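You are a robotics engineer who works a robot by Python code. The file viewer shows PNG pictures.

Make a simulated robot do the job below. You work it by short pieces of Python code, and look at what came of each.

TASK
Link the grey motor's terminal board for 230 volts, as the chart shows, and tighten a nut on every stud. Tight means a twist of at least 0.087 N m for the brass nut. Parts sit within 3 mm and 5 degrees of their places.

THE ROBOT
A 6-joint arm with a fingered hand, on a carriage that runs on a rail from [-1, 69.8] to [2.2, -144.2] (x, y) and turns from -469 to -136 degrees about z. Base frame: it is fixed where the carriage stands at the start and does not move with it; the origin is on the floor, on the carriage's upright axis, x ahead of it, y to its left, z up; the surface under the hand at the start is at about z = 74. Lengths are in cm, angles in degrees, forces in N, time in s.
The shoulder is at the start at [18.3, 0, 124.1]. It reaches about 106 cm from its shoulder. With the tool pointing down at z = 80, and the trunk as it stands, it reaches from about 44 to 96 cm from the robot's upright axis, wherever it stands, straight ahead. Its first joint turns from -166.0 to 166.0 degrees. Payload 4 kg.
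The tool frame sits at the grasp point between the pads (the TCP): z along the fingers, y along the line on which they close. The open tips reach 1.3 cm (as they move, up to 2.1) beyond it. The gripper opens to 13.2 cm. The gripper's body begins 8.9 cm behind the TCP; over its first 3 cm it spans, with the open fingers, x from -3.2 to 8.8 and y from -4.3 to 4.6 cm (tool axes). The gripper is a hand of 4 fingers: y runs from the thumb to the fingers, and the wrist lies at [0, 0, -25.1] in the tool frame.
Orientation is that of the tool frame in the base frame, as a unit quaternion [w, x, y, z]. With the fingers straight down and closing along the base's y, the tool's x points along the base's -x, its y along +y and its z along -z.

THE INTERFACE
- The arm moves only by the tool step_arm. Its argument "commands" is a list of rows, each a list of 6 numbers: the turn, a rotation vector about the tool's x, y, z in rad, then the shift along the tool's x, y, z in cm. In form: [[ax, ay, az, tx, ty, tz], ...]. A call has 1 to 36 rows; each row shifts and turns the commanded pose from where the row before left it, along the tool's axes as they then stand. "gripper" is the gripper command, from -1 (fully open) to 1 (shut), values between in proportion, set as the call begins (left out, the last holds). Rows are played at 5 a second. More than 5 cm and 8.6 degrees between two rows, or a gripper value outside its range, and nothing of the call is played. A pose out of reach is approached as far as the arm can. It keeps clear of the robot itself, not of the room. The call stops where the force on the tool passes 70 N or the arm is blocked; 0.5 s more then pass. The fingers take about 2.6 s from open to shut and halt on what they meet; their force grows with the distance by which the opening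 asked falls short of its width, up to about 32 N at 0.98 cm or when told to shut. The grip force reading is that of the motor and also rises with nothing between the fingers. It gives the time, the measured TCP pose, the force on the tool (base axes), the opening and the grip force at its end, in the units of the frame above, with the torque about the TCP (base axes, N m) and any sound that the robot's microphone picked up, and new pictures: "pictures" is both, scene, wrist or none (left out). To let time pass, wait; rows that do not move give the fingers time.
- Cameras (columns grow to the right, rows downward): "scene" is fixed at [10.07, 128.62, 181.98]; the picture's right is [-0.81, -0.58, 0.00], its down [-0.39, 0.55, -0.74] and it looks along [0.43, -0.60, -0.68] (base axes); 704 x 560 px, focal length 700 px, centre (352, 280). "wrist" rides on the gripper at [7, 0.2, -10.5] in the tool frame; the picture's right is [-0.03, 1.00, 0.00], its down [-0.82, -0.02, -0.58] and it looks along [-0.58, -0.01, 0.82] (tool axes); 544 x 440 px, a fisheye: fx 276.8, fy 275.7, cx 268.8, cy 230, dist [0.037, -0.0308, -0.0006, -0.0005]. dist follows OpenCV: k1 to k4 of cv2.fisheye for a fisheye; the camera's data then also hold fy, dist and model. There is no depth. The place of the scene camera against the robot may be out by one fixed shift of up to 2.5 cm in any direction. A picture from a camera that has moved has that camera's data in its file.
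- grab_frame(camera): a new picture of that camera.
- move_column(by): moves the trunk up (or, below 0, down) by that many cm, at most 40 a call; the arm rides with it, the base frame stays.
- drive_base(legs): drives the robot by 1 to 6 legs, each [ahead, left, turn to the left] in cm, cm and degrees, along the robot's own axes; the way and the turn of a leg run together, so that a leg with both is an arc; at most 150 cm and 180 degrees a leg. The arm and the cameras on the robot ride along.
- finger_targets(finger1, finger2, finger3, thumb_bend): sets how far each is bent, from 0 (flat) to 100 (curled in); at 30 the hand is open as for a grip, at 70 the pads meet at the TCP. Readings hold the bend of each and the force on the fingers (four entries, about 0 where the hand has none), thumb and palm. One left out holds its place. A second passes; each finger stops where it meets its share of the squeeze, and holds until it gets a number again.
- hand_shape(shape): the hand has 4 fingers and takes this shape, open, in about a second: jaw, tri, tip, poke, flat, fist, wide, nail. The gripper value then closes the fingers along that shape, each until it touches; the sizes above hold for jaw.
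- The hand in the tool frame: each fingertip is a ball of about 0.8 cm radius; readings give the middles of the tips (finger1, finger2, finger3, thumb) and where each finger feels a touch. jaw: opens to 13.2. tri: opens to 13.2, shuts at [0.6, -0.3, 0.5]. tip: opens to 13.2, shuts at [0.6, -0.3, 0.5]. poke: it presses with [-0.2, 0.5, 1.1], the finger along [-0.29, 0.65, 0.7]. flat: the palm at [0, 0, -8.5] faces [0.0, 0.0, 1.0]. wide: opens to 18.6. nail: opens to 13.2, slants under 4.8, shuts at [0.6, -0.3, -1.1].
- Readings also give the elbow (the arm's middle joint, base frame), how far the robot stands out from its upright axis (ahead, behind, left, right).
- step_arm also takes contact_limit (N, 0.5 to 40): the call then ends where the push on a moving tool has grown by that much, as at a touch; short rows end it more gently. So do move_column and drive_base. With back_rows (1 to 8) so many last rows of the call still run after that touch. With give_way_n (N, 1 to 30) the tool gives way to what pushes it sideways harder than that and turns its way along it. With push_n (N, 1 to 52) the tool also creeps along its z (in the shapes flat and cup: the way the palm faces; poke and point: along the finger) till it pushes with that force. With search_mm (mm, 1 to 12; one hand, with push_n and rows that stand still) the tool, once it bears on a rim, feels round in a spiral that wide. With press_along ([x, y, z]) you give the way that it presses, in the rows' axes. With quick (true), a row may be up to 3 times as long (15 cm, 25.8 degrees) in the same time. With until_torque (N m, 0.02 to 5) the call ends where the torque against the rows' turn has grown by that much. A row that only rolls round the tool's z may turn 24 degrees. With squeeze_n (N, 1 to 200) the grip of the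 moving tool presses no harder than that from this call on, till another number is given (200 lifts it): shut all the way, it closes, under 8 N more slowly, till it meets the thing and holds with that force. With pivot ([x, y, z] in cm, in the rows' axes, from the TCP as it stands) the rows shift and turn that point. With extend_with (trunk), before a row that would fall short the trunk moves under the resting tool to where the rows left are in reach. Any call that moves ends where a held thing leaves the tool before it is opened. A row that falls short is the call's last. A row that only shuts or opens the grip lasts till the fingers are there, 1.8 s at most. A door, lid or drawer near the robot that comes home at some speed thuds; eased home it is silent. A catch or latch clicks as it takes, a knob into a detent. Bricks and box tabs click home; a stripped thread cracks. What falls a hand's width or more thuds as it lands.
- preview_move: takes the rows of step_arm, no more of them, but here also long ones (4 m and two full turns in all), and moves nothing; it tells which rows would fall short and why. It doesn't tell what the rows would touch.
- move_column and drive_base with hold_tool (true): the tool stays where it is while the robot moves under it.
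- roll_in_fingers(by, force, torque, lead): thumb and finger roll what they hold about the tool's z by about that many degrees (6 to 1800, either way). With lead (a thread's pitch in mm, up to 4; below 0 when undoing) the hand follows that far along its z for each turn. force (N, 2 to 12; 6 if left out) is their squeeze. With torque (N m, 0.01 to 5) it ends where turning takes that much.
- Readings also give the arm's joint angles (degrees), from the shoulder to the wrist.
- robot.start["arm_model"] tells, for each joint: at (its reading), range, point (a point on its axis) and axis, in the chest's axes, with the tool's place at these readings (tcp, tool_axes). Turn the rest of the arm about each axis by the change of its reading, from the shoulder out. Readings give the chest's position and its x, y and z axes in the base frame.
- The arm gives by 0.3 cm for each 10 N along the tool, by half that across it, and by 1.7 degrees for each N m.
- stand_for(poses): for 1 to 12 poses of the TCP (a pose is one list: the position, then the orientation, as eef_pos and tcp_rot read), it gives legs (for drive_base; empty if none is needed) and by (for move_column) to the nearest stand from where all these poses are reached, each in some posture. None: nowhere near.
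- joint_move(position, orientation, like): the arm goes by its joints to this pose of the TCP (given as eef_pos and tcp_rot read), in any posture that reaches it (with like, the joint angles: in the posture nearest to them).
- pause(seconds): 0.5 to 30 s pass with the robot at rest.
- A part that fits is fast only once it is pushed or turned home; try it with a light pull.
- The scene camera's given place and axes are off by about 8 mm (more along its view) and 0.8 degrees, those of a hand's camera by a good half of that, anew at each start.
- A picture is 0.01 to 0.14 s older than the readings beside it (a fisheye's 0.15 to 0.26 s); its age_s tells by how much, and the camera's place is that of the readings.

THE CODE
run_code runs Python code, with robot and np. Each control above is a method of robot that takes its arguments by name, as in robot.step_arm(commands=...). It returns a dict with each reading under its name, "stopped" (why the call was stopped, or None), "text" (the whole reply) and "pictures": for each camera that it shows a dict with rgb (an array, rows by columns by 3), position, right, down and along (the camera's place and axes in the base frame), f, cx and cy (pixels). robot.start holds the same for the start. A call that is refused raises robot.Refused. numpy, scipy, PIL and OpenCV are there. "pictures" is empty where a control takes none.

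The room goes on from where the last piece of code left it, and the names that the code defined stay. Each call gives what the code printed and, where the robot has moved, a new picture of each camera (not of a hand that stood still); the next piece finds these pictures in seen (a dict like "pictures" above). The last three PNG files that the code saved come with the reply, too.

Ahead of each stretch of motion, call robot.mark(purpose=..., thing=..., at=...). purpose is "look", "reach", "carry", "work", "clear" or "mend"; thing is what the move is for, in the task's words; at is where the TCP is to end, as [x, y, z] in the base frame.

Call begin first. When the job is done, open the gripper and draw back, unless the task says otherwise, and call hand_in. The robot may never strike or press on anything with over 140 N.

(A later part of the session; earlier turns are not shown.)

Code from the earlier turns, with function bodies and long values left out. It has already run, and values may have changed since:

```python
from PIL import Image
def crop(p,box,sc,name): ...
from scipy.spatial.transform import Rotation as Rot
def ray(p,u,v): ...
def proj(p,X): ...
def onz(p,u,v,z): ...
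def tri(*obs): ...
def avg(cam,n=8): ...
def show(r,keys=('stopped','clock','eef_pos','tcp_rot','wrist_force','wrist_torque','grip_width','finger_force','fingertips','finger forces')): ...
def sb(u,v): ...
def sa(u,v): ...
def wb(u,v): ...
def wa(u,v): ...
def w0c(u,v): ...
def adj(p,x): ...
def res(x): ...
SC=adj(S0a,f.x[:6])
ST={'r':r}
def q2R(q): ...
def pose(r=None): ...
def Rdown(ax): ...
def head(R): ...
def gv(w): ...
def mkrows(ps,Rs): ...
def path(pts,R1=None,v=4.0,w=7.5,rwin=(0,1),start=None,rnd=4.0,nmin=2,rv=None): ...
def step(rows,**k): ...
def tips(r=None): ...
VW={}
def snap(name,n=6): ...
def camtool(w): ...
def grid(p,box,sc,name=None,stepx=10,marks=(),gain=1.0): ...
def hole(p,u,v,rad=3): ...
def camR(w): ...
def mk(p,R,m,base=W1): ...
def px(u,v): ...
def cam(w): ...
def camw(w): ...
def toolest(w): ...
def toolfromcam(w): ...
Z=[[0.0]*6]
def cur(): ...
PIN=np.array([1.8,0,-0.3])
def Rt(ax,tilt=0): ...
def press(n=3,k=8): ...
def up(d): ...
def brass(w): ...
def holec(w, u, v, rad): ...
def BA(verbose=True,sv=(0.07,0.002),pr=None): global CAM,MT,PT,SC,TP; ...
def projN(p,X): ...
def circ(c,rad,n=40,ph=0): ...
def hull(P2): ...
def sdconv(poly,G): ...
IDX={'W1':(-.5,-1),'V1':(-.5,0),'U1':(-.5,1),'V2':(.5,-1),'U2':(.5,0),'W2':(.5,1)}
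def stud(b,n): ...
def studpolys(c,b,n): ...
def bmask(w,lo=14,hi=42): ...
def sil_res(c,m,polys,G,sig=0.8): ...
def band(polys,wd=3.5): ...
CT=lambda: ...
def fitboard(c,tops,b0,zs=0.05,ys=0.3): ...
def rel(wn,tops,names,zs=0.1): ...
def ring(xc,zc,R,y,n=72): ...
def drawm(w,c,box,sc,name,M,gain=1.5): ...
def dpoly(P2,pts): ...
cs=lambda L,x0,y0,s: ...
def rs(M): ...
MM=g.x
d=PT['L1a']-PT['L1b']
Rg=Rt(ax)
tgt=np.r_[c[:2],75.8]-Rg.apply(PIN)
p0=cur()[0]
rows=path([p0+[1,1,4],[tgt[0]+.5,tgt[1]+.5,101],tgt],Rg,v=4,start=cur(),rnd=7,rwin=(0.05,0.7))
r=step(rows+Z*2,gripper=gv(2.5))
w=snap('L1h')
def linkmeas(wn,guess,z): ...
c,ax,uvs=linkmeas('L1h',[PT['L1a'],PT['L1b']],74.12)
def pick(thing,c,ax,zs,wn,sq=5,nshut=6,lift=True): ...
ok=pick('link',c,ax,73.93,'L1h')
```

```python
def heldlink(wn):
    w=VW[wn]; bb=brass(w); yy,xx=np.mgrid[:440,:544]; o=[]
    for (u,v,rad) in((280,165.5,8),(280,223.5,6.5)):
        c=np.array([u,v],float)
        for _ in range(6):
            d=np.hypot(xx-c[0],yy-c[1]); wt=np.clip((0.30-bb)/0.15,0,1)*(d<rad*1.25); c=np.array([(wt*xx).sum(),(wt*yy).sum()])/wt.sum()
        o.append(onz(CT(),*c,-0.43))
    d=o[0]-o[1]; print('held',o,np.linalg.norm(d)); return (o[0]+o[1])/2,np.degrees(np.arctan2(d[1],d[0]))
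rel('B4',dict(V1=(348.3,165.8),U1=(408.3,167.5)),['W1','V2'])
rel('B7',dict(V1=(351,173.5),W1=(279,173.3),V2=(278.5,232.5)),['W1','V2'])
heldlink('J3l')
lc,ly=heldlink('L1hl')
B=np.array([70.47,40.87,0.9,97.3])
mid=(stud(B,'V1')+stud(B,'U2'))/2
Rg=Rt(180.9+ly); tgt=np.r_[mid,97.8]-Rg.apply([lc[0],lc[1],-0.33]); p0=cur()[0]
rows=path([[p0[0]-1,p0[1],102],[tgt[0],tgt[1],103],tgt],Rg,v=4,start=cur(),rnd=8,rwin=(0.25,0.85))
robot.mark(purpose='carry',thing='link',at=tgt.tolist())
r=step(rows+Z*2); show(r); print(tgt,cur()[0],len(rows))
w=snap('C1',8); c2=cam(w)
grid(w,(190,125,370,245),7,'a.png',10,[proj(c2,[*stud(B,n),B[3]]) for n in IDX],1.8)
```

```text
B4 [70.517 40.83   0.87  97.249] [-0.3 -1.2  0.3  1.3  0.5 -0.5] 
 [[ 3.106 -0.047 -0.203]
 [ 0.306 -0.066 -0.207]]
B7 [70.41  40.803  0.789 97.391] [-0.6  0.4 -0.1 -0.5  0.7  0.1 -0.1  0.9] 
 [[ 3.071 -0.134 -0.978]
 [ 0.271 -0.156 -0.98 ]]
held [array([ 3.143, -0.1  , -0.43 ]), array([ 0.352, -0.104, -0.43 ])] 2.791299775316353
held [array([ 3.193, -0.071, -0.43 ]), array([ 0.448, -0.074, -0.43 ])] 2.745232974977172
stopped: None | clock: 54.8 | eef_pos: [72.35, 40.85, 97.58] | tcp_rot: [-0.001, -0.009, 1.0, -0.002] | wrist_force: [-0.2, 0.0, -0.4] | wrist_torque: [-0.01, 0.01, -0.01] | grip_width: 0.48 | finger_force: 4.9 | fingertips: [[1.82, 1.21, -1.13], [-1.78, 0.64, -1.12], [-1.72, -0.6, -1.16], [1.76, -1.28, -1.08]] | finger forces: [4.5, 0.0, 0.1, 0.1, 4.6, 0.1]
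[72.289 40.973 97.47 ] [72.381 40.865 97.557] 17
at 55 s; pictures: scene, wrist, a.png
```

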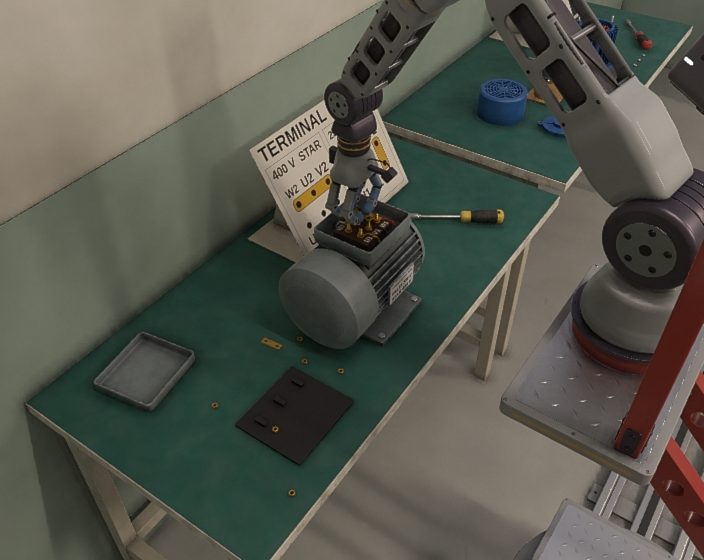

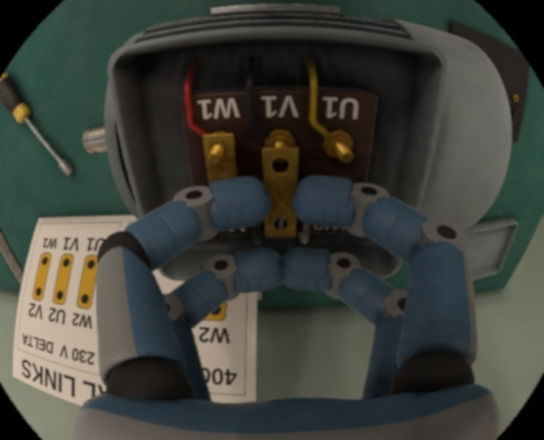

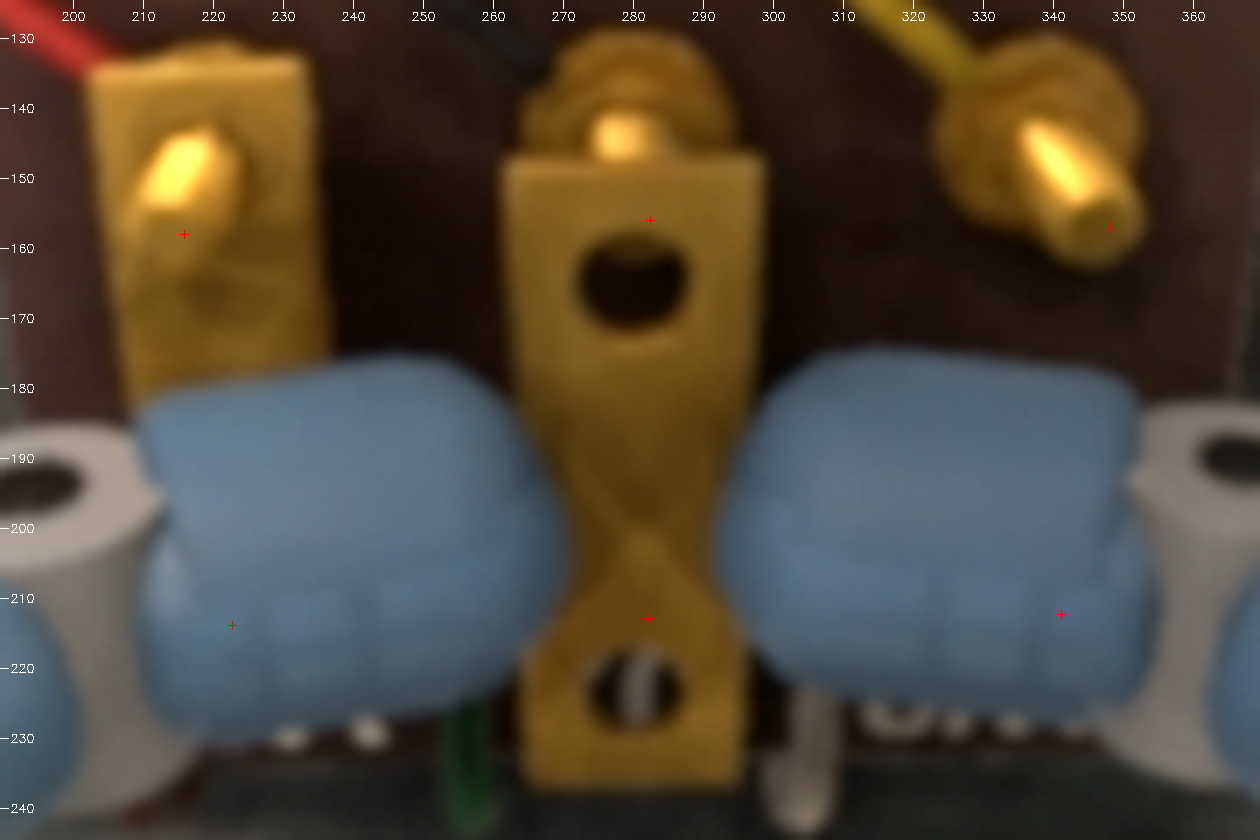

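```python
o=rel('C1',dict(U1=(345.9,157.1),W1=(212.8,157.7),V1=(279.7,156.3)),['V1','U2'])
lc,ly=heldlink('C1')
d=o.mean(0)-lc+[0.05,0,0]; gap=o[:,2].mean()+0.33; print(d,gap,np.degrees(np.arctan2(*(o[0]-o[1])[[1,0]])),ly)
rows=[[0,0,0,d[0],d[1],gap*0.35],[0,0,0,0,0,gap*0.35],[0,0,0,0,0,gap*0.3]]+[[0,0,0,0,0,0.12]]*5+Z
robot.mark(purpose='carry',thing='link',at=(pose()[0]-[0,0,gap+1.2]).tolist())
r=step(rows,contact_limit=5.0); show(r)
w=snap('C2',6); grid(w,(190,125,370,245),7,'a.png',10,[],1.8)
```

```text
C1 [70.46  40.753  0.726 97.353] [-0.2 -0.5  0.2  0.7 -0.  -0.3 -0.5  0.5] 
 [[ 3.322 -0.068  0.211]
 [ 0.522 -0.084  0.206]]
held [array([ 3.162, -0.086, -0.43 ]), array([ 0.447, -0.092, -0.43 ])] 2.7150771658215924
[0.168 0.013 0.638] 0.5380956443821985 0.3447683140539631 0.12191399300849272
stopped: None | clock: 56.8 | eef_pos: [72.29, 41.0, 96.46] | tcp_rot: [-0.001, -0.009, 1.0, -0.002] | wrist_force: [-0.3, -0.1, -0.5] | wrist_torque: [-0.03, -0.01, 0.0] | grip_width: 0.48 | finger_force: 5.1 | fingertips: [[1.82, 1.21, -1.13], [-1.78, 0.64, -1.12], [-1.72, -0.6, -1.16], [1.76, -1.28, -1.08]] | finger forces: [4.6, 0.0, 0.0, 0.0, 4.7, 0.1]
at 57 s; pictures: scene, wrist, a.png
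```

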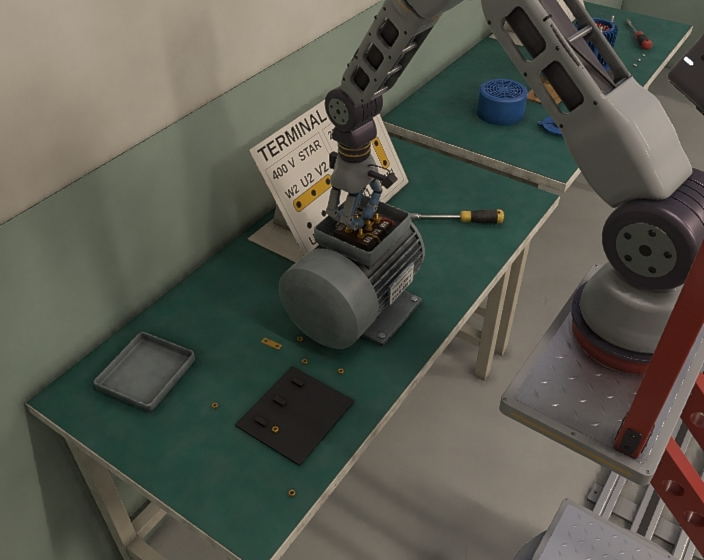

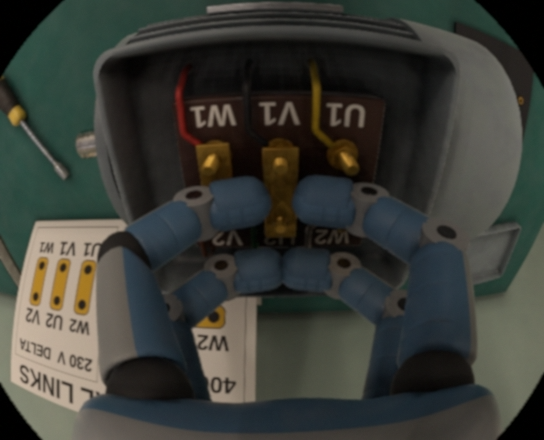

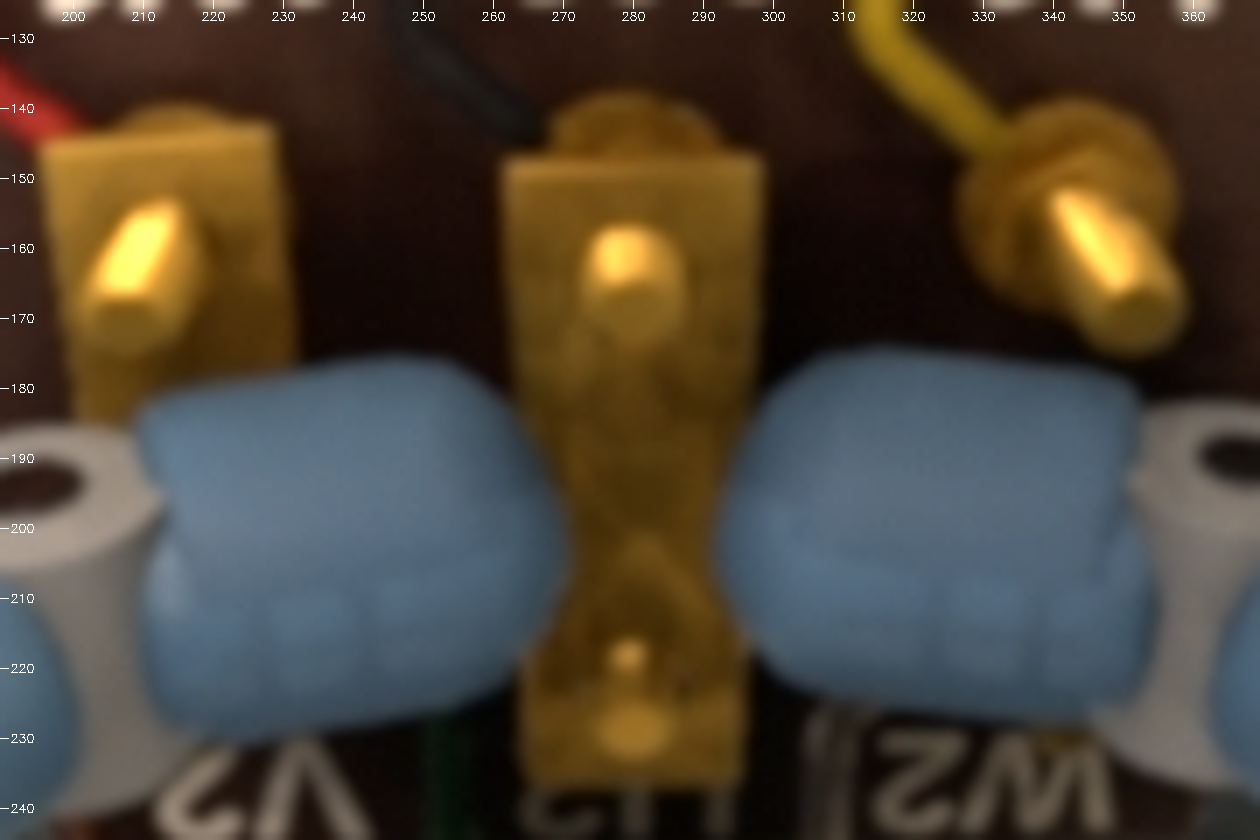

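```python
r=step([[0,0,0,0,0,0.2]]*2+[[0,0,0,0,0,0.12]]*3,contact_limit=4.0); show(r)
robot.mark(purpose='clear',thing='link',at=(pose()[0]+[0,0,2.5]).tolist())
r=step(Z*2+[up(0.5),up(1.0),up(1.0)],gripper=gv(1.7)); show(r)
w=snap('C3',6); grid(w,(190,105,370,245),6,'a.png',10,[],1.8)
p0=cur()[0]; tgt=np.array([77,68,103])
robot.mark(purpose='reach',thing='link',at=tgt.tolist())
r=step(path([p0+[0,1,4.5],tgt],Rt(150),v=4,start=cur(),rnd=4,rwin=(0.15,1))); show(r)
r=robot.hand_shape(shape='poke'); ST['r']=r; print(r['text'])
w=snap('PK',4); crop(w,(0,0,544,440),2,'b.png')
```

```text
stopped: stopped in row 5: the force on the tool changed by as much as was asked; the commanded pose now lies on the row's line, as far along as the tool got | clock: 58.5 | eef_pos: [72.25, 40.9, 95.97] | tcp_rot: [-0.001, -0.009, 1.0, -0.002] | wrist_force: [-0.3, -0.6, 0.7] | wrist_torque: [0.02, 0.0, -0.03] | grip_width: 0.48 | finger_force: 5.0 | fingertips: [[1.82, 1.21, -1.13], [-1.78, 0.64, -1.12], [-1.72, -0.6, -1.16], [1.76, -1.28, -1.08]] | finger forces: [4.7, 0.1, 0.1, 0.0, 4.9, 0.1]
stopped: None | clock: 60.7 | eef_pos: [72.28, 40.9, 98.38] | tcp_rot: [-0.001, -0.009, 1.0, -0.002] | wrist_force: [0.4, 0.2, 0.3] | wrist_torque: [0.01, 0.01, 0.02] | grip_width: 1.68 | finger_force: 0.1 | fingertips: [[1.82, 1.64, -1.1], [-1.79, 1.58, -1.04], [-1.75, -1.59, -1.16], [1.8, -1.63, -1.11]] | finger forces: [0.0, 0.0, 0.0, 0.1, 0.1, 0.0]
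stopped: None | clock: 63.1 | eef_pos: [76.92, 68.02, 103.0] | tcp_rot: [0.001, 0.257, 0.966, 0.001] | wrist_force: [-0.2, 0.0, -1.4] | wrist_torque: [-0.03, -0.02, -0.02] | grip_width: 1.68 | finger_force: 0.0 | fingertips: [[1.82, 1.64, -1.1], [-1.79, 1.58, -1.04], [-1.75, -1.59, -1.16], [1.8, -1.63, -1.11]] | finger forces: [0.0, 0.1, 0.1, 0.0, 0.0, 0.0]
clock: 64.7
eef_pos: [76.92, 67.98, 103.03]
tcp_rot: [0.001, 0.257, 0.966, 0.002]
wrist_force: [-0.2, 0.2, 0.1]
wrist_torque: [-0.03, 0.0, 0.0]
grip_width: 0.01
finger_force: 0.1
shape: poke
bend: [80.0, 80.0, 81.0, 30.0]
finger forces: [0.0, 0.0, 0.0, 0.0, 0.0, 0.0]
fingertips: [[1.71, 0.88, -2.82], [-1.86, 1.0, -2.98], [-1.84, -0.88, -3.15], [0.03, 0.18, 0.6]]
joint angles: [-18.5, 44.7, 0.0, 89.3, 0.0, 45.8, -41.7]
elbow: [48.55, 58.18, 151.28]
trunk travel left (down, up): [-55.5, 7.3]
robot x, y, heading: [-0.9, 47.99, -0.2]
stands out: [83.6, 30.0, 44.8, 215.5]
chest position: [17.63, 48.18, 124.07]
chest axes: [[1.0, 0.0, 0.0], [0.0, 1.0, 0.0], [0.0, 0.0, 1.0]]
at 65 s; pictures: scene, wrist, a.png, b.png
```

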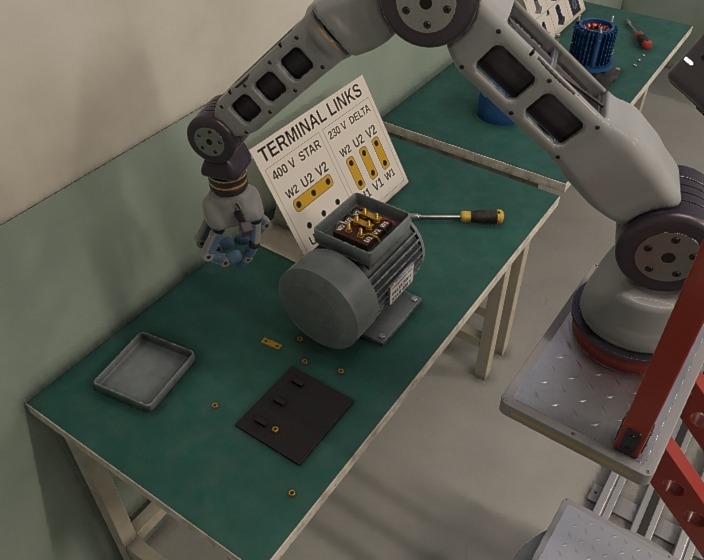

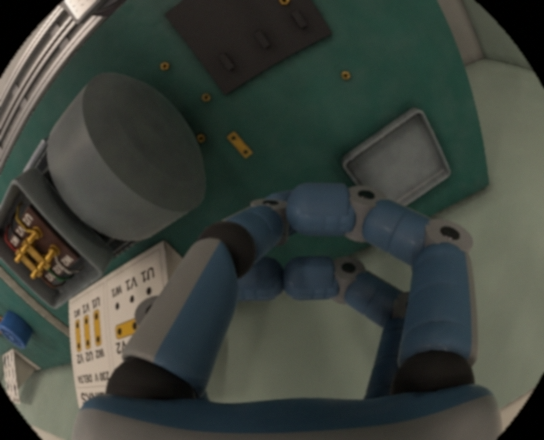

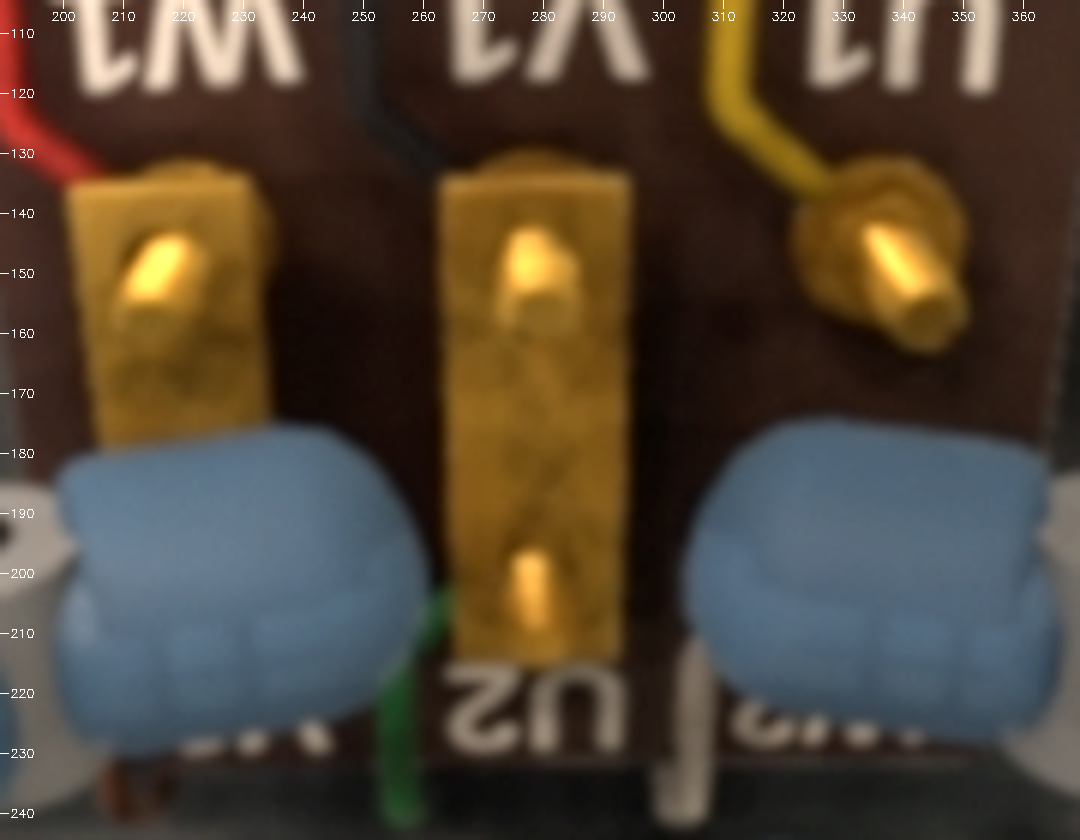

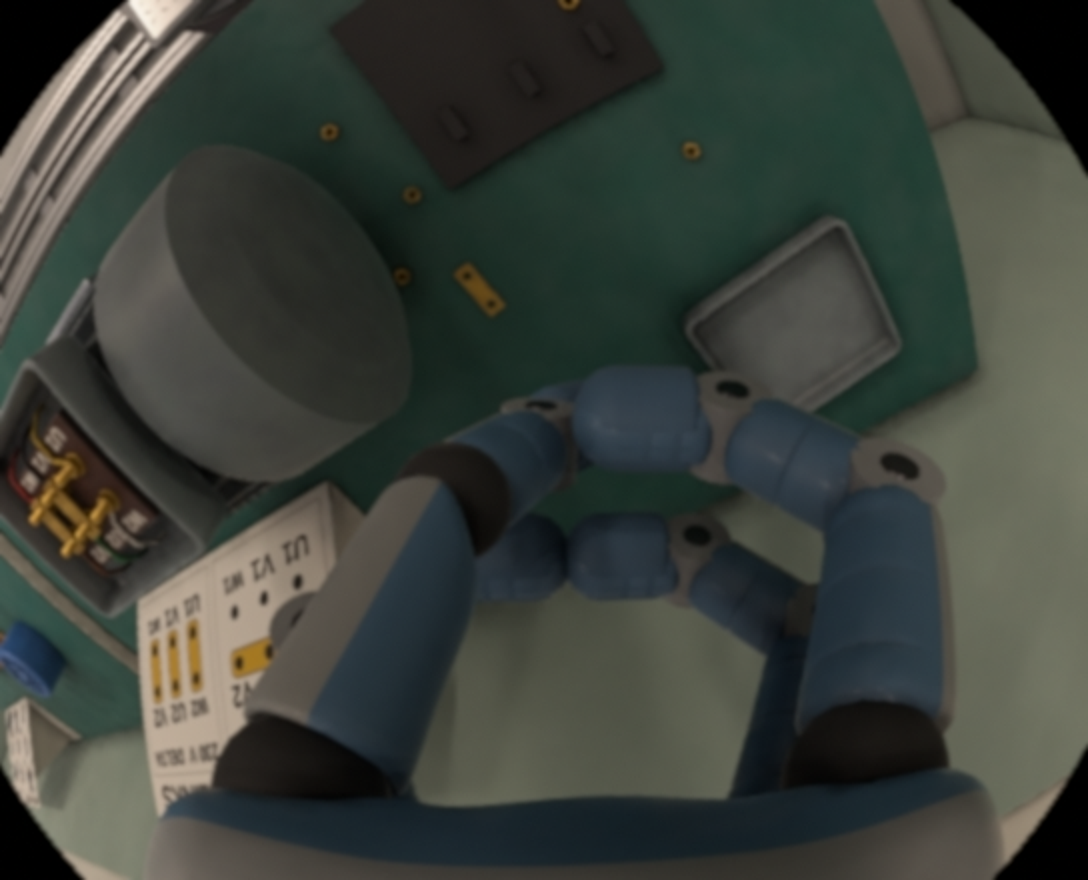

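```python
w=VW['PK']; cP=cam(w)
for n in('n1','n2','n3','n4','L2a','L2b'):
    uv=hole(w,*proj(cP,PT[n]),rad=1.5); print(n,proj(cP,PT[n]),uv,onz(cP,*uv,74.42 if n[0]=='n' else 74.12),PT[n])
ct=CT()
for uv,xx in [((366,194),2.65),((450,232),2.65),((349,267),-.95),((272,202),1.4),((230,246),2.0),((425,365),2.6),((152,378),2.6)]:
    o_,d_=ray(ct,*uv); print(uv,o_+d_*(xx-o_[0])/d_[0])
def seg(a,b,r,n=6): return [np.r_[np.array(a)*(1-t)+np.array(b)*t,r] for t in np.linspace(0,1,n)]
def body():
    S=[]
    for x in(-2.2,0,2.2):
        for y in np.linspace(-3.3,3.3,5):
            for z in(-9.9,-11.5,-13): S.append([x,y,z,1.3])
    S+=seg([0,0,-15],[0,0,-19],3.8,3)+seg([0,0,-21],[0,0,-27],5.5,3)+seg([3,0,-14],[7.3,0,-11.5],0.8,4)+[[7.4,0,-11,1.8]]
    return S
def fing(x,pts,r=0.92):
    S=[]
    for a,b in zip(pts[:-1],pts[1:]): S+=seg([x,*a] if len(a)==2 else a,[x,*b] if len(b)==2 else b,r,5)
    return S
TH=np.array([0.03,0.18,0.6])
POKE=body()
for x,sg in((1.8,1),(-1.8,1),(-1.8,-1)): POKE+=fing(x,[(sg*0.9,-2.95),(sg*2.8,-2.9),(sg*5.0,-4.9),(sg*3.5,-9)])
POKE+=fing(0,[TH+[0.2,-0.45,-0.5],(0.6,-1.1,-0.8),(1.4,-2.8,-3.3),(1.8,-3.5,-9)],0.88)
POKE=np.array(POKE)
def nailmodel(h):
    S=body()
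    for x in(1.8,-1.8):
        for sg in(1,-1): S+=fing(x,[(sg*h,-1.1),(sg*(h+1.8),-2.0),(sg*(h*0.75+3.9),-4.7),(sg*3.5,-9)],0.88)
    return np.array(S)
def motord(Pw,cons=False):
    Q=Rot.from_euler('z',-0.8,degrees=True).apply(Pw-[MM[0],40.87,MM[1]]); rr=np.hypot(Q[:,0],Q[:,2]); yy=Q[:,1]+40.87
    poly=np.array([[-9.55,20],[9.55,20],[9.55,56.35],[7.3,57.9],[-7.3,57.9],[-9.55,56.35]]) if not cons else np.array([[-9.55,20],[9.55,20],[9.55,57.9],[-9.55,57.9]])
    G=np.c_[rr,yy]; sd=sdconv(poly,G)
    A=poly;Bq=np.roll(poly,-1,0);d=Bq-A; t=np.clip(((G[:,None]-A)*d).sum(2)/(d*d).sum(1),0,1)
    dd=np.linalg.norm(A+d*t[...,None]-G[:,None],axis=2).min(1)
    return np.where(sd>0,dd,sd)
def clear(S,p,R,cons=False):
    Pw=p+R.apply(S[:,:3]); dm=motord(Pw,cons)-S[:,3]
    zt=np.where((Pw[:,0]<71.9)&(Pw[:,0]>56)&(Pw[:,1]>62.8)&(Pw[:,1]<80.5),74.6,73.95)
    zt=np.where((Pw[:,0]<70)&(Pw[:,0]>66.3)&(Pw[:,1]>65)&(Pw[:,1]<78),75.4,zt)
    return dm.min(),(Pw[:,2]-S[:,3]-zt).min()
def Rlean(ax,az,th):  # heading ax, then the wrist leans th degrees toward azimuth az
    a=np.radians(az); return Rot.from_rotvec(np.radians(th)*np.array([-np.sin(a),np.cos(a),0]))*Rdown(ax)
tp={'n1':[74.9,56.8,75.2],'n2':[70.28,60.98,75.2],'n3':[62.93,58.86,75.2],'L2':[78.9,60.96,74.9]}
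for n,t in tp.items():
    best=[]
    for ax in range(0,360,15):
        for az in range(15,180,15):
            for th in range(0,65,5):
                R=Rlean(ax,az,th); a,b_=clear(POKE,np.array(t)-R.apply(TH),R); best.append((min(a,b_+0.2,1.0)-th*0.002,ax,az,th,round(a,2),round(b_,2),round(clear(POKE,np.array(t)-R.apply(TH),R,True)[0],2)))
    best.sort(reverse=True); print(n); [print('  ',np.round(x,2)) for x in best[:8]]
```

```text
n1 [200.717 137.987] [200.587 138.051] [74.893 56.774 74.42 ] [74.899 56.789 74.4  ]
n2 [205.258  96.814] [205.631  96.856] [70.311 61.019 74.42 ] [70.275 60.976 74.41 ]
n3 [163.975  65.153] [164.225  65.66 ] [63.01  58.844 74.42 ] [62.928 58.86  74.425]
n4 [345.028  74.588] [344.978  75.266] [77.431 79.111 74.42 ] [77.348 79.163 74.414]
L2a [245.189 151.218] [245.164 151.57 ] [80.35  61.077 74.12 ] [80.31  61.106 74.099]
L2b [233.205 137.293] [233.082 137.507] [77.543 60.787 74.12 ] [77.525 60.821 74.12 ]
(366, 194) [ 2.65   3.067 -1.923]
(450, 232) [ 2.65   5.342 -4.409]
(349, 267) [-0.95   2.924 -1.994]
(272, 202) [ 1.4   -0.425 -0.271]
(230, 246) [ 2.    -1.744 -4.028]
(425, 365) [ 2.6    2.499 -8.639]
(152, 378) [ 2.6   -2.679 -8.735]
n1
   [  0.35 240.    60.    60.     0.47   0.5    0.16]
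   [  0.33 255.    75.    60.     0.45   0.5    0.22]
   [  0.23 225.    45.    60.     0.35   0.5   -0.04]
   [  0.18 240.    60.    55.     0.29   0.82  -0.09]
   [  0.13 210.    30.    60.     0.25   0.5   -0.39]
   [  0.08 225.    45.    55.     0.19   0.82  -0.25]
   [  0.05 240.    75.    55.     0.16   0.33  -0.65]
   [  0.04 240.    75.    60.     0.3   -0.04  -0.43]
n2
   [ 0.97 90.   90.   15.    1.26  0.8   1.26]
   [ 0.97 90.   75.   15.    1.2   0.83  1.2 ]
   [ 0.97 90.   60.   15.    1.08  0.87  1.08]
   [  0.96 105.    90.    20.     1.     0.81   1.  ]
   [ 0.96 90.   75.   20.    1.51  0.81  1.51]
   [ 0.96 90.   60.   20.    1.34  0.86  1.34]
   [ 0.96 90.   45.   20.    1.13  0.9   1.1 ]
   [  0.95 105.    75.    25.     1.35   0.85   1.35]
n3
   [  0.93 315.   120.    35.     1.03   0.82   0.03]
   [  0.93 120.    90.    35.     1.27   0.81  -0.01]
   [  0.92 315.   135.    40.     1.27   0.88   0.45]
   [  0.92 300.   135.    40.     1.01   0.95  -0.26]
   [  0.92 300.   120.    40.     1.28   0.88   0.73]
   [  0.92 285.   150.    40.     1.49   0.99   0.78]
   [  0.92 285.   135.    40.     1.23   1.01   0.55]
   [  0.92 285.   120.    40.     1.49   0.95   0.27]
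L2
   [  0.89 240.   120.    35.     1.13   0.76   1.13]
   [  0.89 225.   105.    35.     3.     0.76   1.9 ]
   [  0.89 210.    90.    35.     2.98   0.76   1.78]
   [  0.89 195.    75.    35.     2.86   0.76   1.69]
   [  0.89 180.    60.    35.     2.77   0.76   1.63]
   [  0.89 165.    45.    35.     2.42   0.76   1.6 ]
   [  0.89 150.    30.    35.     1.39   0.76   1.18]
   [  0.89 225.   120.    35.     2.01   0.76   1.47]
at 65 s; pictures: none, as the robot has not moved
```

```python
def pokemodel(second=None):
    S=body()
    cur_=[(0.9,-2.9),(2.95,-1.95),(5.2,-4.45),(2.6,-8.7)]
    S+=fing(1.8,cur_,0.88)
    for sg in(1,-1): S+=fing(-1.8,[(sg*a,b) for a,b in (second or cur_)],0.88)
    S+=fing(0,[TH+[0.15,-0.35,-0.4],(0.64,-1.2,-0.87),(1.3,-2.6,-3.7),(1.8,-2.6,-8.7)],0.85)
    return np.array(S)
POKE=pokemodel(); POKEW=pokemodel([(7.4,0.5),(7.3,-1.6),(6.2,-4.9),(2.6,-8.7)])
from scipy.optimize import minimize
def best(S,t,tip,azr=(20,170),thm=65,show_=6,cap=1.0):
    out=[]
    for ax in range(0,360,10):
        for az in range(azr[0],azr[1]+1,10):
            for th in range(0,thm+1,5):
                R=Rlean(ax,az,th); p=np.array(t)-R.apply(tip); a,b_=clear(S,p,R); out.append((min(a,b_+0.1,cap)-th*0.002,ax,az,th,a,b_))
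    out.sort(reverse=True)
    for x in out[:show_]:
        R=Rlean(*x[1:4]); print('  ',np.round(x,2),round(clear(S,np.array(t)-R.apply(tip),R,True)[0],2))
    return out
print('poke'); o1=best(POKE,tp['n1'],TH,azr=(30,110),thm=70,show_=12)
print('wide'); o2=best(POKEW,tp['n1'],TH,azr=(30,110),thm=70)
```

```text
poke
   [  0.15 230.    50.    55.     0.26   0.33] -0.17
   [  0.14 240.    60.    55.     0.25   0.33] -0.09
   [  0.08 220.    40.    55.     0.19   0.33] -0.32
   [  0.04 250.    70.    60.     0.22   0.06] 0.18
   [  0.04 240.    60.    60.     0.5    0.06] 0.17
   [  0.04 230.    50.    60.     0.41   0.06] 0.05
   [  0.04 220.    40.    60.     0.36   0.06] -0.13
   [  0.04 210.    30.    60.     0.3    0.06] -0.37
   [  0.01 210.    30.    55.     0.12   0.33] -0.51
   [ -0.05 240.    70.    55.     0.23  -0.04] -0.35
   [ -0.05 230.    60.    55.     0.1   -0.04] -0.23
   [ -0.08 230.    50.    50.     0.02   0.61] -0.41
wide
   [ 0.61 50.   40.   45.    0.71  0.6 ] 0.16
   [ 0.61 40.   30.   45.    0.73  0.6 ] 0.16
   [ 0.59 60.   60.   45.    0.7   0.58] 0.12
   [ 0.59 50.   50.   45.    0.73  0.58] 0.22
   [ 0.58 60.   50.   45.    0.67  0.6 ] 0.04
   [ 0.56 60.   50.   40.    0.64  0.65] -0.06
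at 65 s; pictures: none, as the robot has not moved
```

```python
def fk(rows,start=None):
    p,R=start or cur(); o=[]
    for r_ in rows:
        p=p+R.apply(r_[3:]); R=R*Rot.from_rotvec(r_[:3]); o.append((p,R))
    return o
def chk(S,rows,start=None):
    c=np.array([clear(S,p,R)+(clear(S,p,R,True)[0],) for p,R in fk(rows,start)]); print('clear motor %.2f table %.2f cons %.2f'%tuple(c.min(0)),c.argmin(0),len(rows))
for n,t,cands in(('n3',[62.98,58.85,75.2],[(120,120,35),(120,100,35),(120,90,35),(135,120,40),(110,110,40),(120,120,45),(135,135,45)]),
                 ('n2',[70.3,61.0,75.2],[(90,90,20),(90,90,30),(100,90,25),(110,100,30),(90,90,35)]),
                 ('L2',[78.93,60.95,74.92],[(60,60,20),(60,60,30),(75,70,30),(60,60,45)])):
    for cd in cands:
        R=Rlean(*cd); p=np.array(t)-R.apply(TH); print(n,cd,np.round(clear(POKE,p,R),2),np.round(clear(POKE,p,R,True)[0],2),'wide',np.round(clear(POKEW,p,R),2))
R=Rlean(60,55,45)
for t in([74.9,56.8,75.2],[79,64,75.2]):
    print(robot.stand_for(poses=[[*(np.array(t)-R.apply(TH)).tolist(),*np.roll(R.as_quat(),1).tolist()]])['text'])
```

```text
n3 (120, 120, 35) [1.49 0.64] 0.33 wide [2.76 0.64]
n3 (120, 100, 35) [1.28 0.71] 0.13 wide [2.71 0.02]
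n3 (120, 90, 35) [1.07 0.49] -0.1 wide [ 2.27 -0.71]
n3 (135, 120, 40) [1.05 0.11] 0.21 wide [2.56 0.11]
n3 (110, 110, 40) [1.49 0.61] 0.84 wide [1.69 0.61]
n3 (120, 120, 45) [2.08 0.27] 0.99 wide [2.85 0.27]
n3 (135, 135, 45) [1.52 0.27] 0.7 wide [3.03 0.27]
n2 (90, 90, 20) [1.34 0.72] 1.33 wide [2.13 0.72]
n2 (90, 90, 30) [1.87 0.67] 1.87 wide [2.77 0.67]
n2 (100, 90, 25) [1.21 0.73] 1.21 wide [1.38 0.69]
n2 (110, 100, 30) [1.03 0.7 ] 1.03 wide [0.4 0.7]
n2 (90, 90, 35) [2.15 0.64] 2.14 wide [2.79 0.64]
L2 (60, 60, 20) [3.02 0.44] 1.77 wide [3.52 0.16]
L2 (60, 60, 30) [3.58 0.39] 2.4 wide [4.98 0.39]
L2 (75, 70, 30) [3.04 0.41] 2.51 wide [3.08 0.41]
L2 (60, 60, 45) [4.4 0.3] 3.33 wide [5.13 0.3 ]
legs: []
by: -20.0
legs: [[-0.07, 6.94, 0.0]]
by: -30.0
at 65 s; pictures: scene, wrist
```

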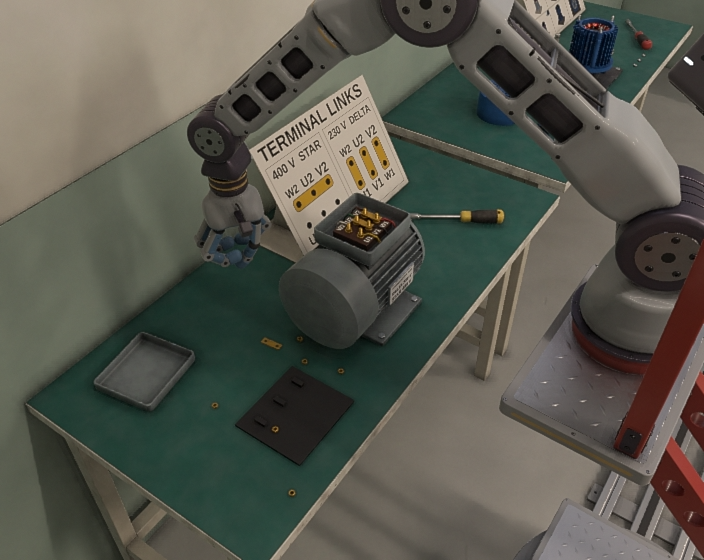

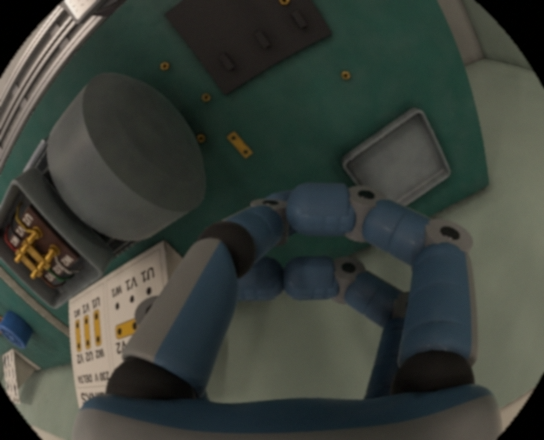

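```python
R3=Rlean(120,115,35); t3=np.array([62.98,58.85,75.2]); tgt=t3+[0,0,0.6]-R3.apply(TH)
robot.mark(purpose='reach',thing='nut',at=tgt.tolist())
r=robot.move_column(by=-20); ST['r']=r; show(r); print(r['joint angles'],r['chest position'])
p0=cur()[0]
rows=path([tgt+R3.apply([0,0,-7]),tgt],R3,v=3,start=cur(),rnd=4,rwin=(0,0.75)); chk(POKE,rows); print(robot.preview_move(commands=rows)['text'])
```

```text
stopped: None | clock: 67.7 | eef_pos: [76.89, 68.19, 82.98] | tcp_rot: [0.001, 0.257, 0.966, 0.002] | wrist_force: [-0.1, -0.1, -0.7] | wrist_torque: [0.0, 0.06, 0.01] | grip_width: 0.01 | finger_force: 0.0 | fingertips: [[1.67, 1.09, -3.27], [-1.79, 1.07, -3.24], [-1.74, -1.07, -3.3], [0.03, 0.11, 0.45]] | finger forces: [0.0, 0.0, 0.1, 0.0, 0.0, 0.1]
[-22.7, 34.3, 0.0, 111.4, 0.0, 34.1, -37.5] [29.13, 48.11, 104.23]
clear motor 1.24 table 1.26 cons 0.07 [10 10 10] 11
every row is in reach
fingertips at the last pose, as now bent (base frame): [[62.1, 62.6, 78.0], [63.6, 60.0, 80.1], [61.7, 59.0, 80.2], [62.8, 58.9, 75.9]]
at 68 s; pictures: scene, wrist
```

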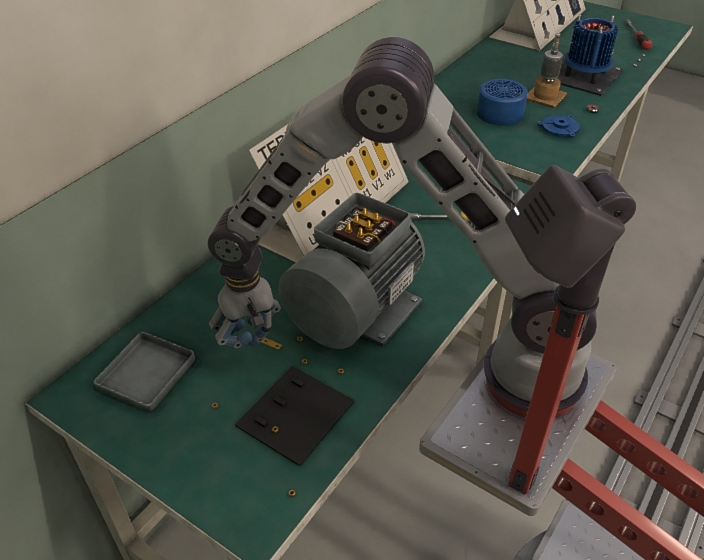

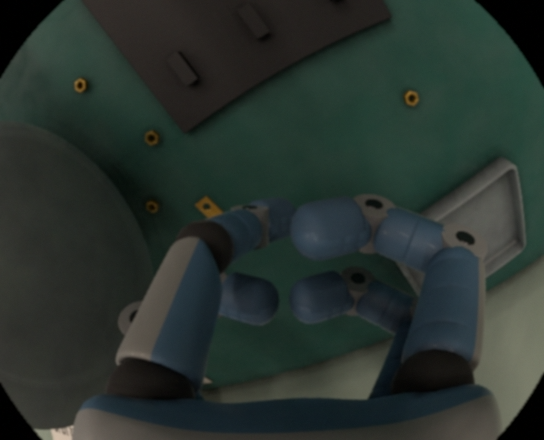

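```python
TH=np.array([0.03,0.11,0.45]); POKE=pokemodel(); POKEW=pokemodel([(7.4,0.5),(7.3,-1.6),(6.2,-4.9),(2.6,-8.7)])
tgt=t3+[0,0,0.6]-R3.apply(TH)
rows=path([tgt+R3.apply([0,0,-7]),tgt],R3,v=3,start=cur(),rnd=4,rwin=(0,0.75))
r=step(rows+Z); show(r); print(r['joint angles'],tips()[3])
w=snap('R3',4); c_=cam(w); T=toolfromcam(w)
grid(w,(160,100,420,300),4,'a.png',20,[proj(c_,PT['n3']),proj(c_,T[0]+T[1].apply(TH))],1.8)
grid(avg('scene'),(270,310,400,410),8,'b.png',10,[proj(SC,PT['n3']),proj(SC,T[0]+T[1].apply(TH))],1.5)
```

```text
stopped: None | clock: 70.5 | eef_pos: [62.79, 59.05, 76.36] | tcp_rot: [0.244, 0.478, 0.825, -0.174] | wrist_force: [0.3, -0.3, 0.4] | wrist_torque: [0.0, -0.03, 0.02] | grip_width: 0.01 | finger_force: 0.0 | fingertips: [[1.67, 1.09, -3.27], [-1.79, 1.07, -3.24], [-1.74, -1.07, -3.3], [0.03, 0.11, 0.45]] | finger forces: [0.1, 0.0, 0.0, 0.0, 0.0, 0.0]
[-41.0, 39.8, 0.0, 136.5, -68.5, 36.2, 78.5] [62.98  58.89  75.968]
at 71 s; pictures: scene, wrist, a.png, b.png
```

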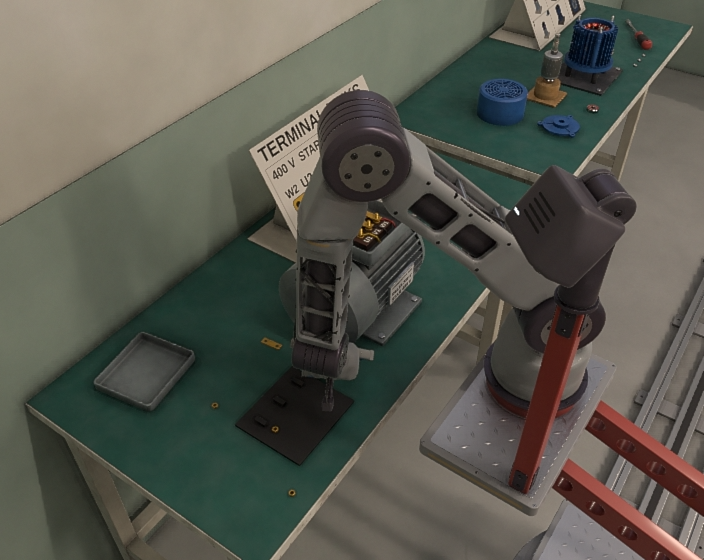

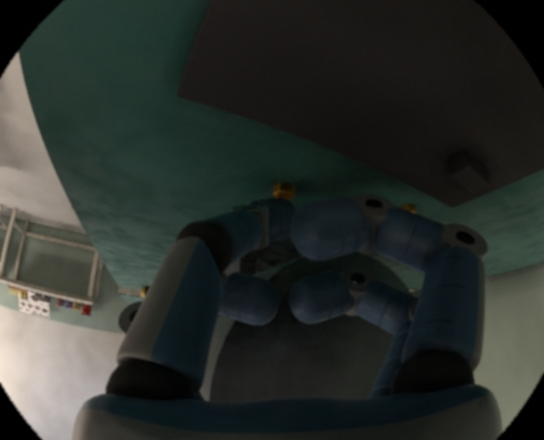

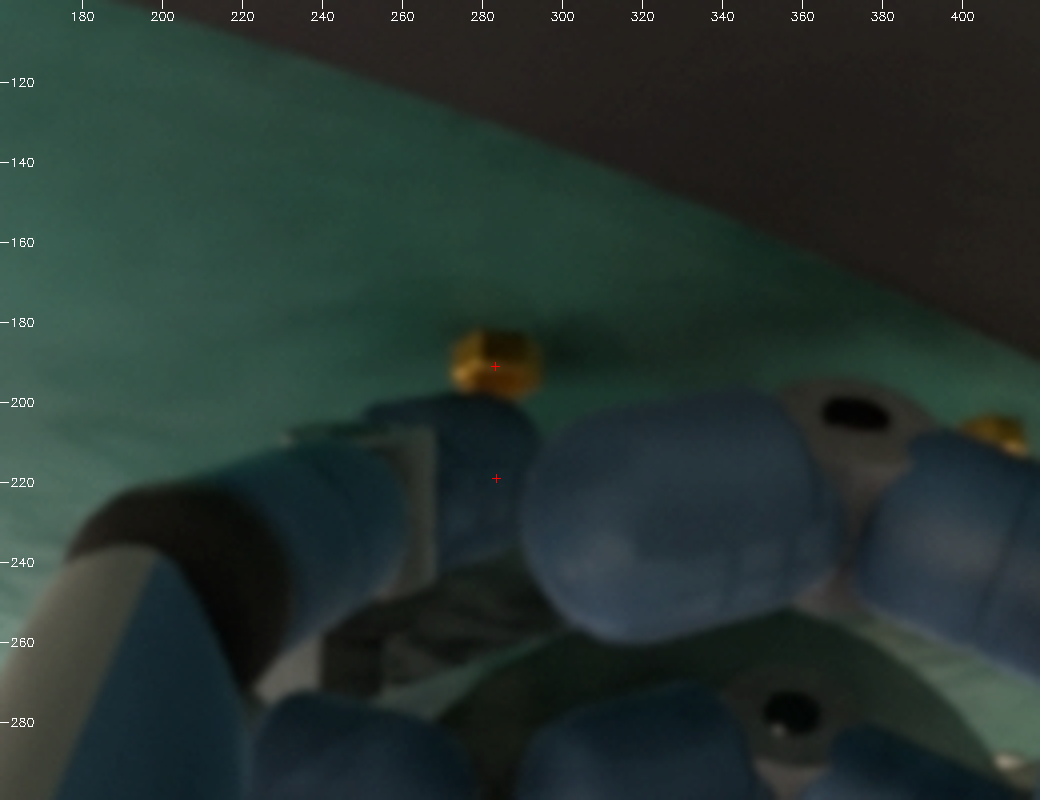

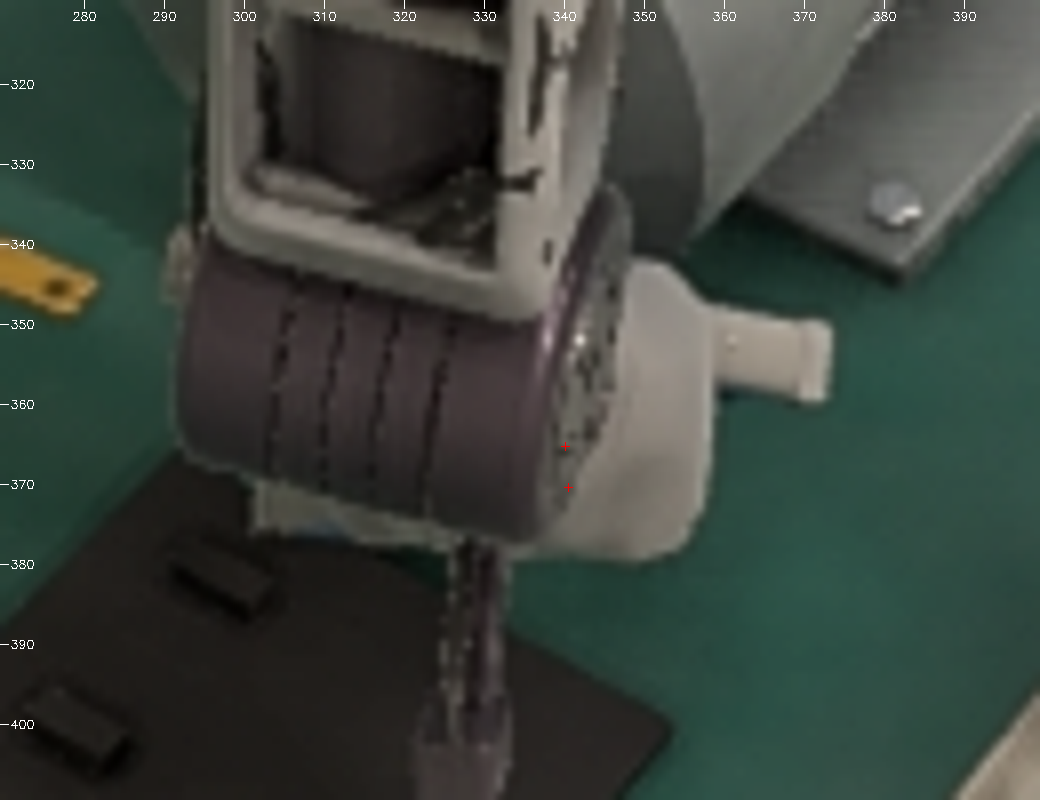

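```python
def bshift(v,R=None):
    R=R or pose()[1]; return [0,0,0]+[float(a) for a in R.inv().apply(v)]
def dragrows(pts,p0,v=0.9):
    ps=[p0]+[np.array([q[0],q[1]]) for q in pts]; P,R=pose()
    return path([P+np.r_[q-p0,0] for q in ps[1:]],None,v=v,rnd=1.5,start=(P,R))
test=dragrows([(55.6,59.0)],t3[:2]); print(robot.preview_move(commands=[bshift([0,0,-0.75])]+test)['text'])
```

```text
every row is in reach
fingertips at the last pose, as now bent (base frame): [[54.8, 62.6, 77.2], [56.3, 60.1, 79.2], [54.4, 59.1, 79.3], [55.5, 59.0, 75.1]]
at 71 s; pictures: scene, wrist
```

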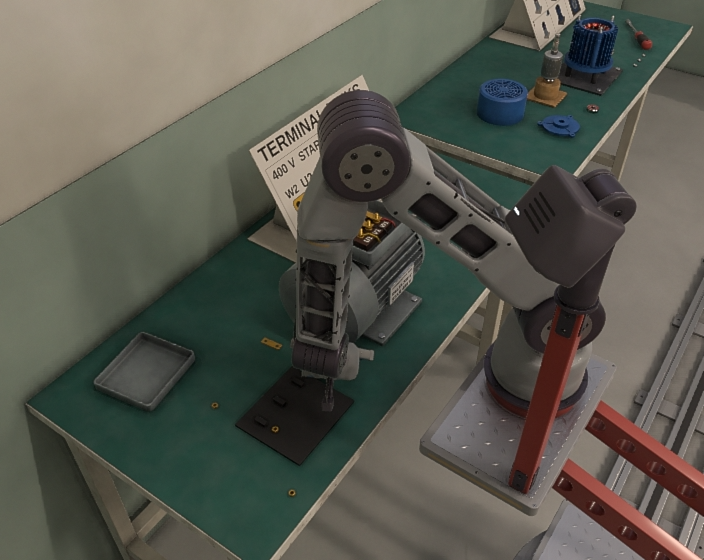

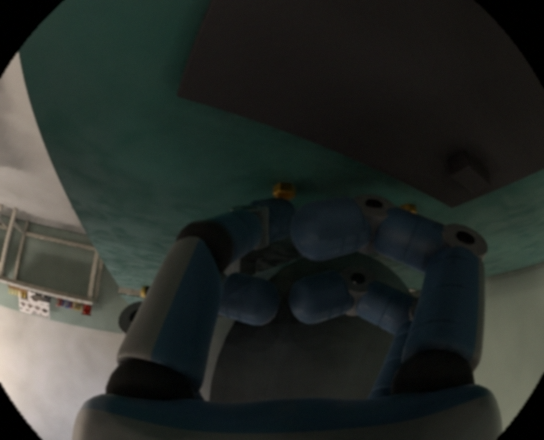

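```python
def dn(): return [float(a) for a in pose()[1].inv().apply([0,0,-1.])]
def touchdown(gap,n=3):
    r=step([bshift([0,0,-gap*0.45])]*2+[bshift([0,0,-0.12])]*6,contact_limit=3); show(r,('stopped','eef_pos','wrist_force','finger forces','touch')); print(tips()[3])
    return r
robot.mark(purpose='work',thing='nut',at=(np.array([55.6,59.0,75.2])-R3.apply(TH)).tolist())
r=touchdown(0.6)
w=snap('R3t',4); c_=cam(w); T=toolfromcam(w)
grid(w,(220,160,360,260),7,'a.png',20,[proj(c_,PT['n3']),proj(c_,T[0]+T[1].apply(TH))],2.2)
```

```text
stopped: stopped in row 4: the force on the tool changed by as much as was asked; the commanded pose now lies on the row's line, as far along as the tool got | eef_pos: [62.61, 58.98, 75.74] | wrist_force: [-0.1, -0.7, 1.4] | finger forces: [0.0, 0.1, 0.1, 0.0, 1.7, 0.1] | touch: [None, None, None, [0.0, 0.15, 1.61]]
[62.847 58.772 75.306]
at 72 s; pictures: scene, wrist, a.png
```

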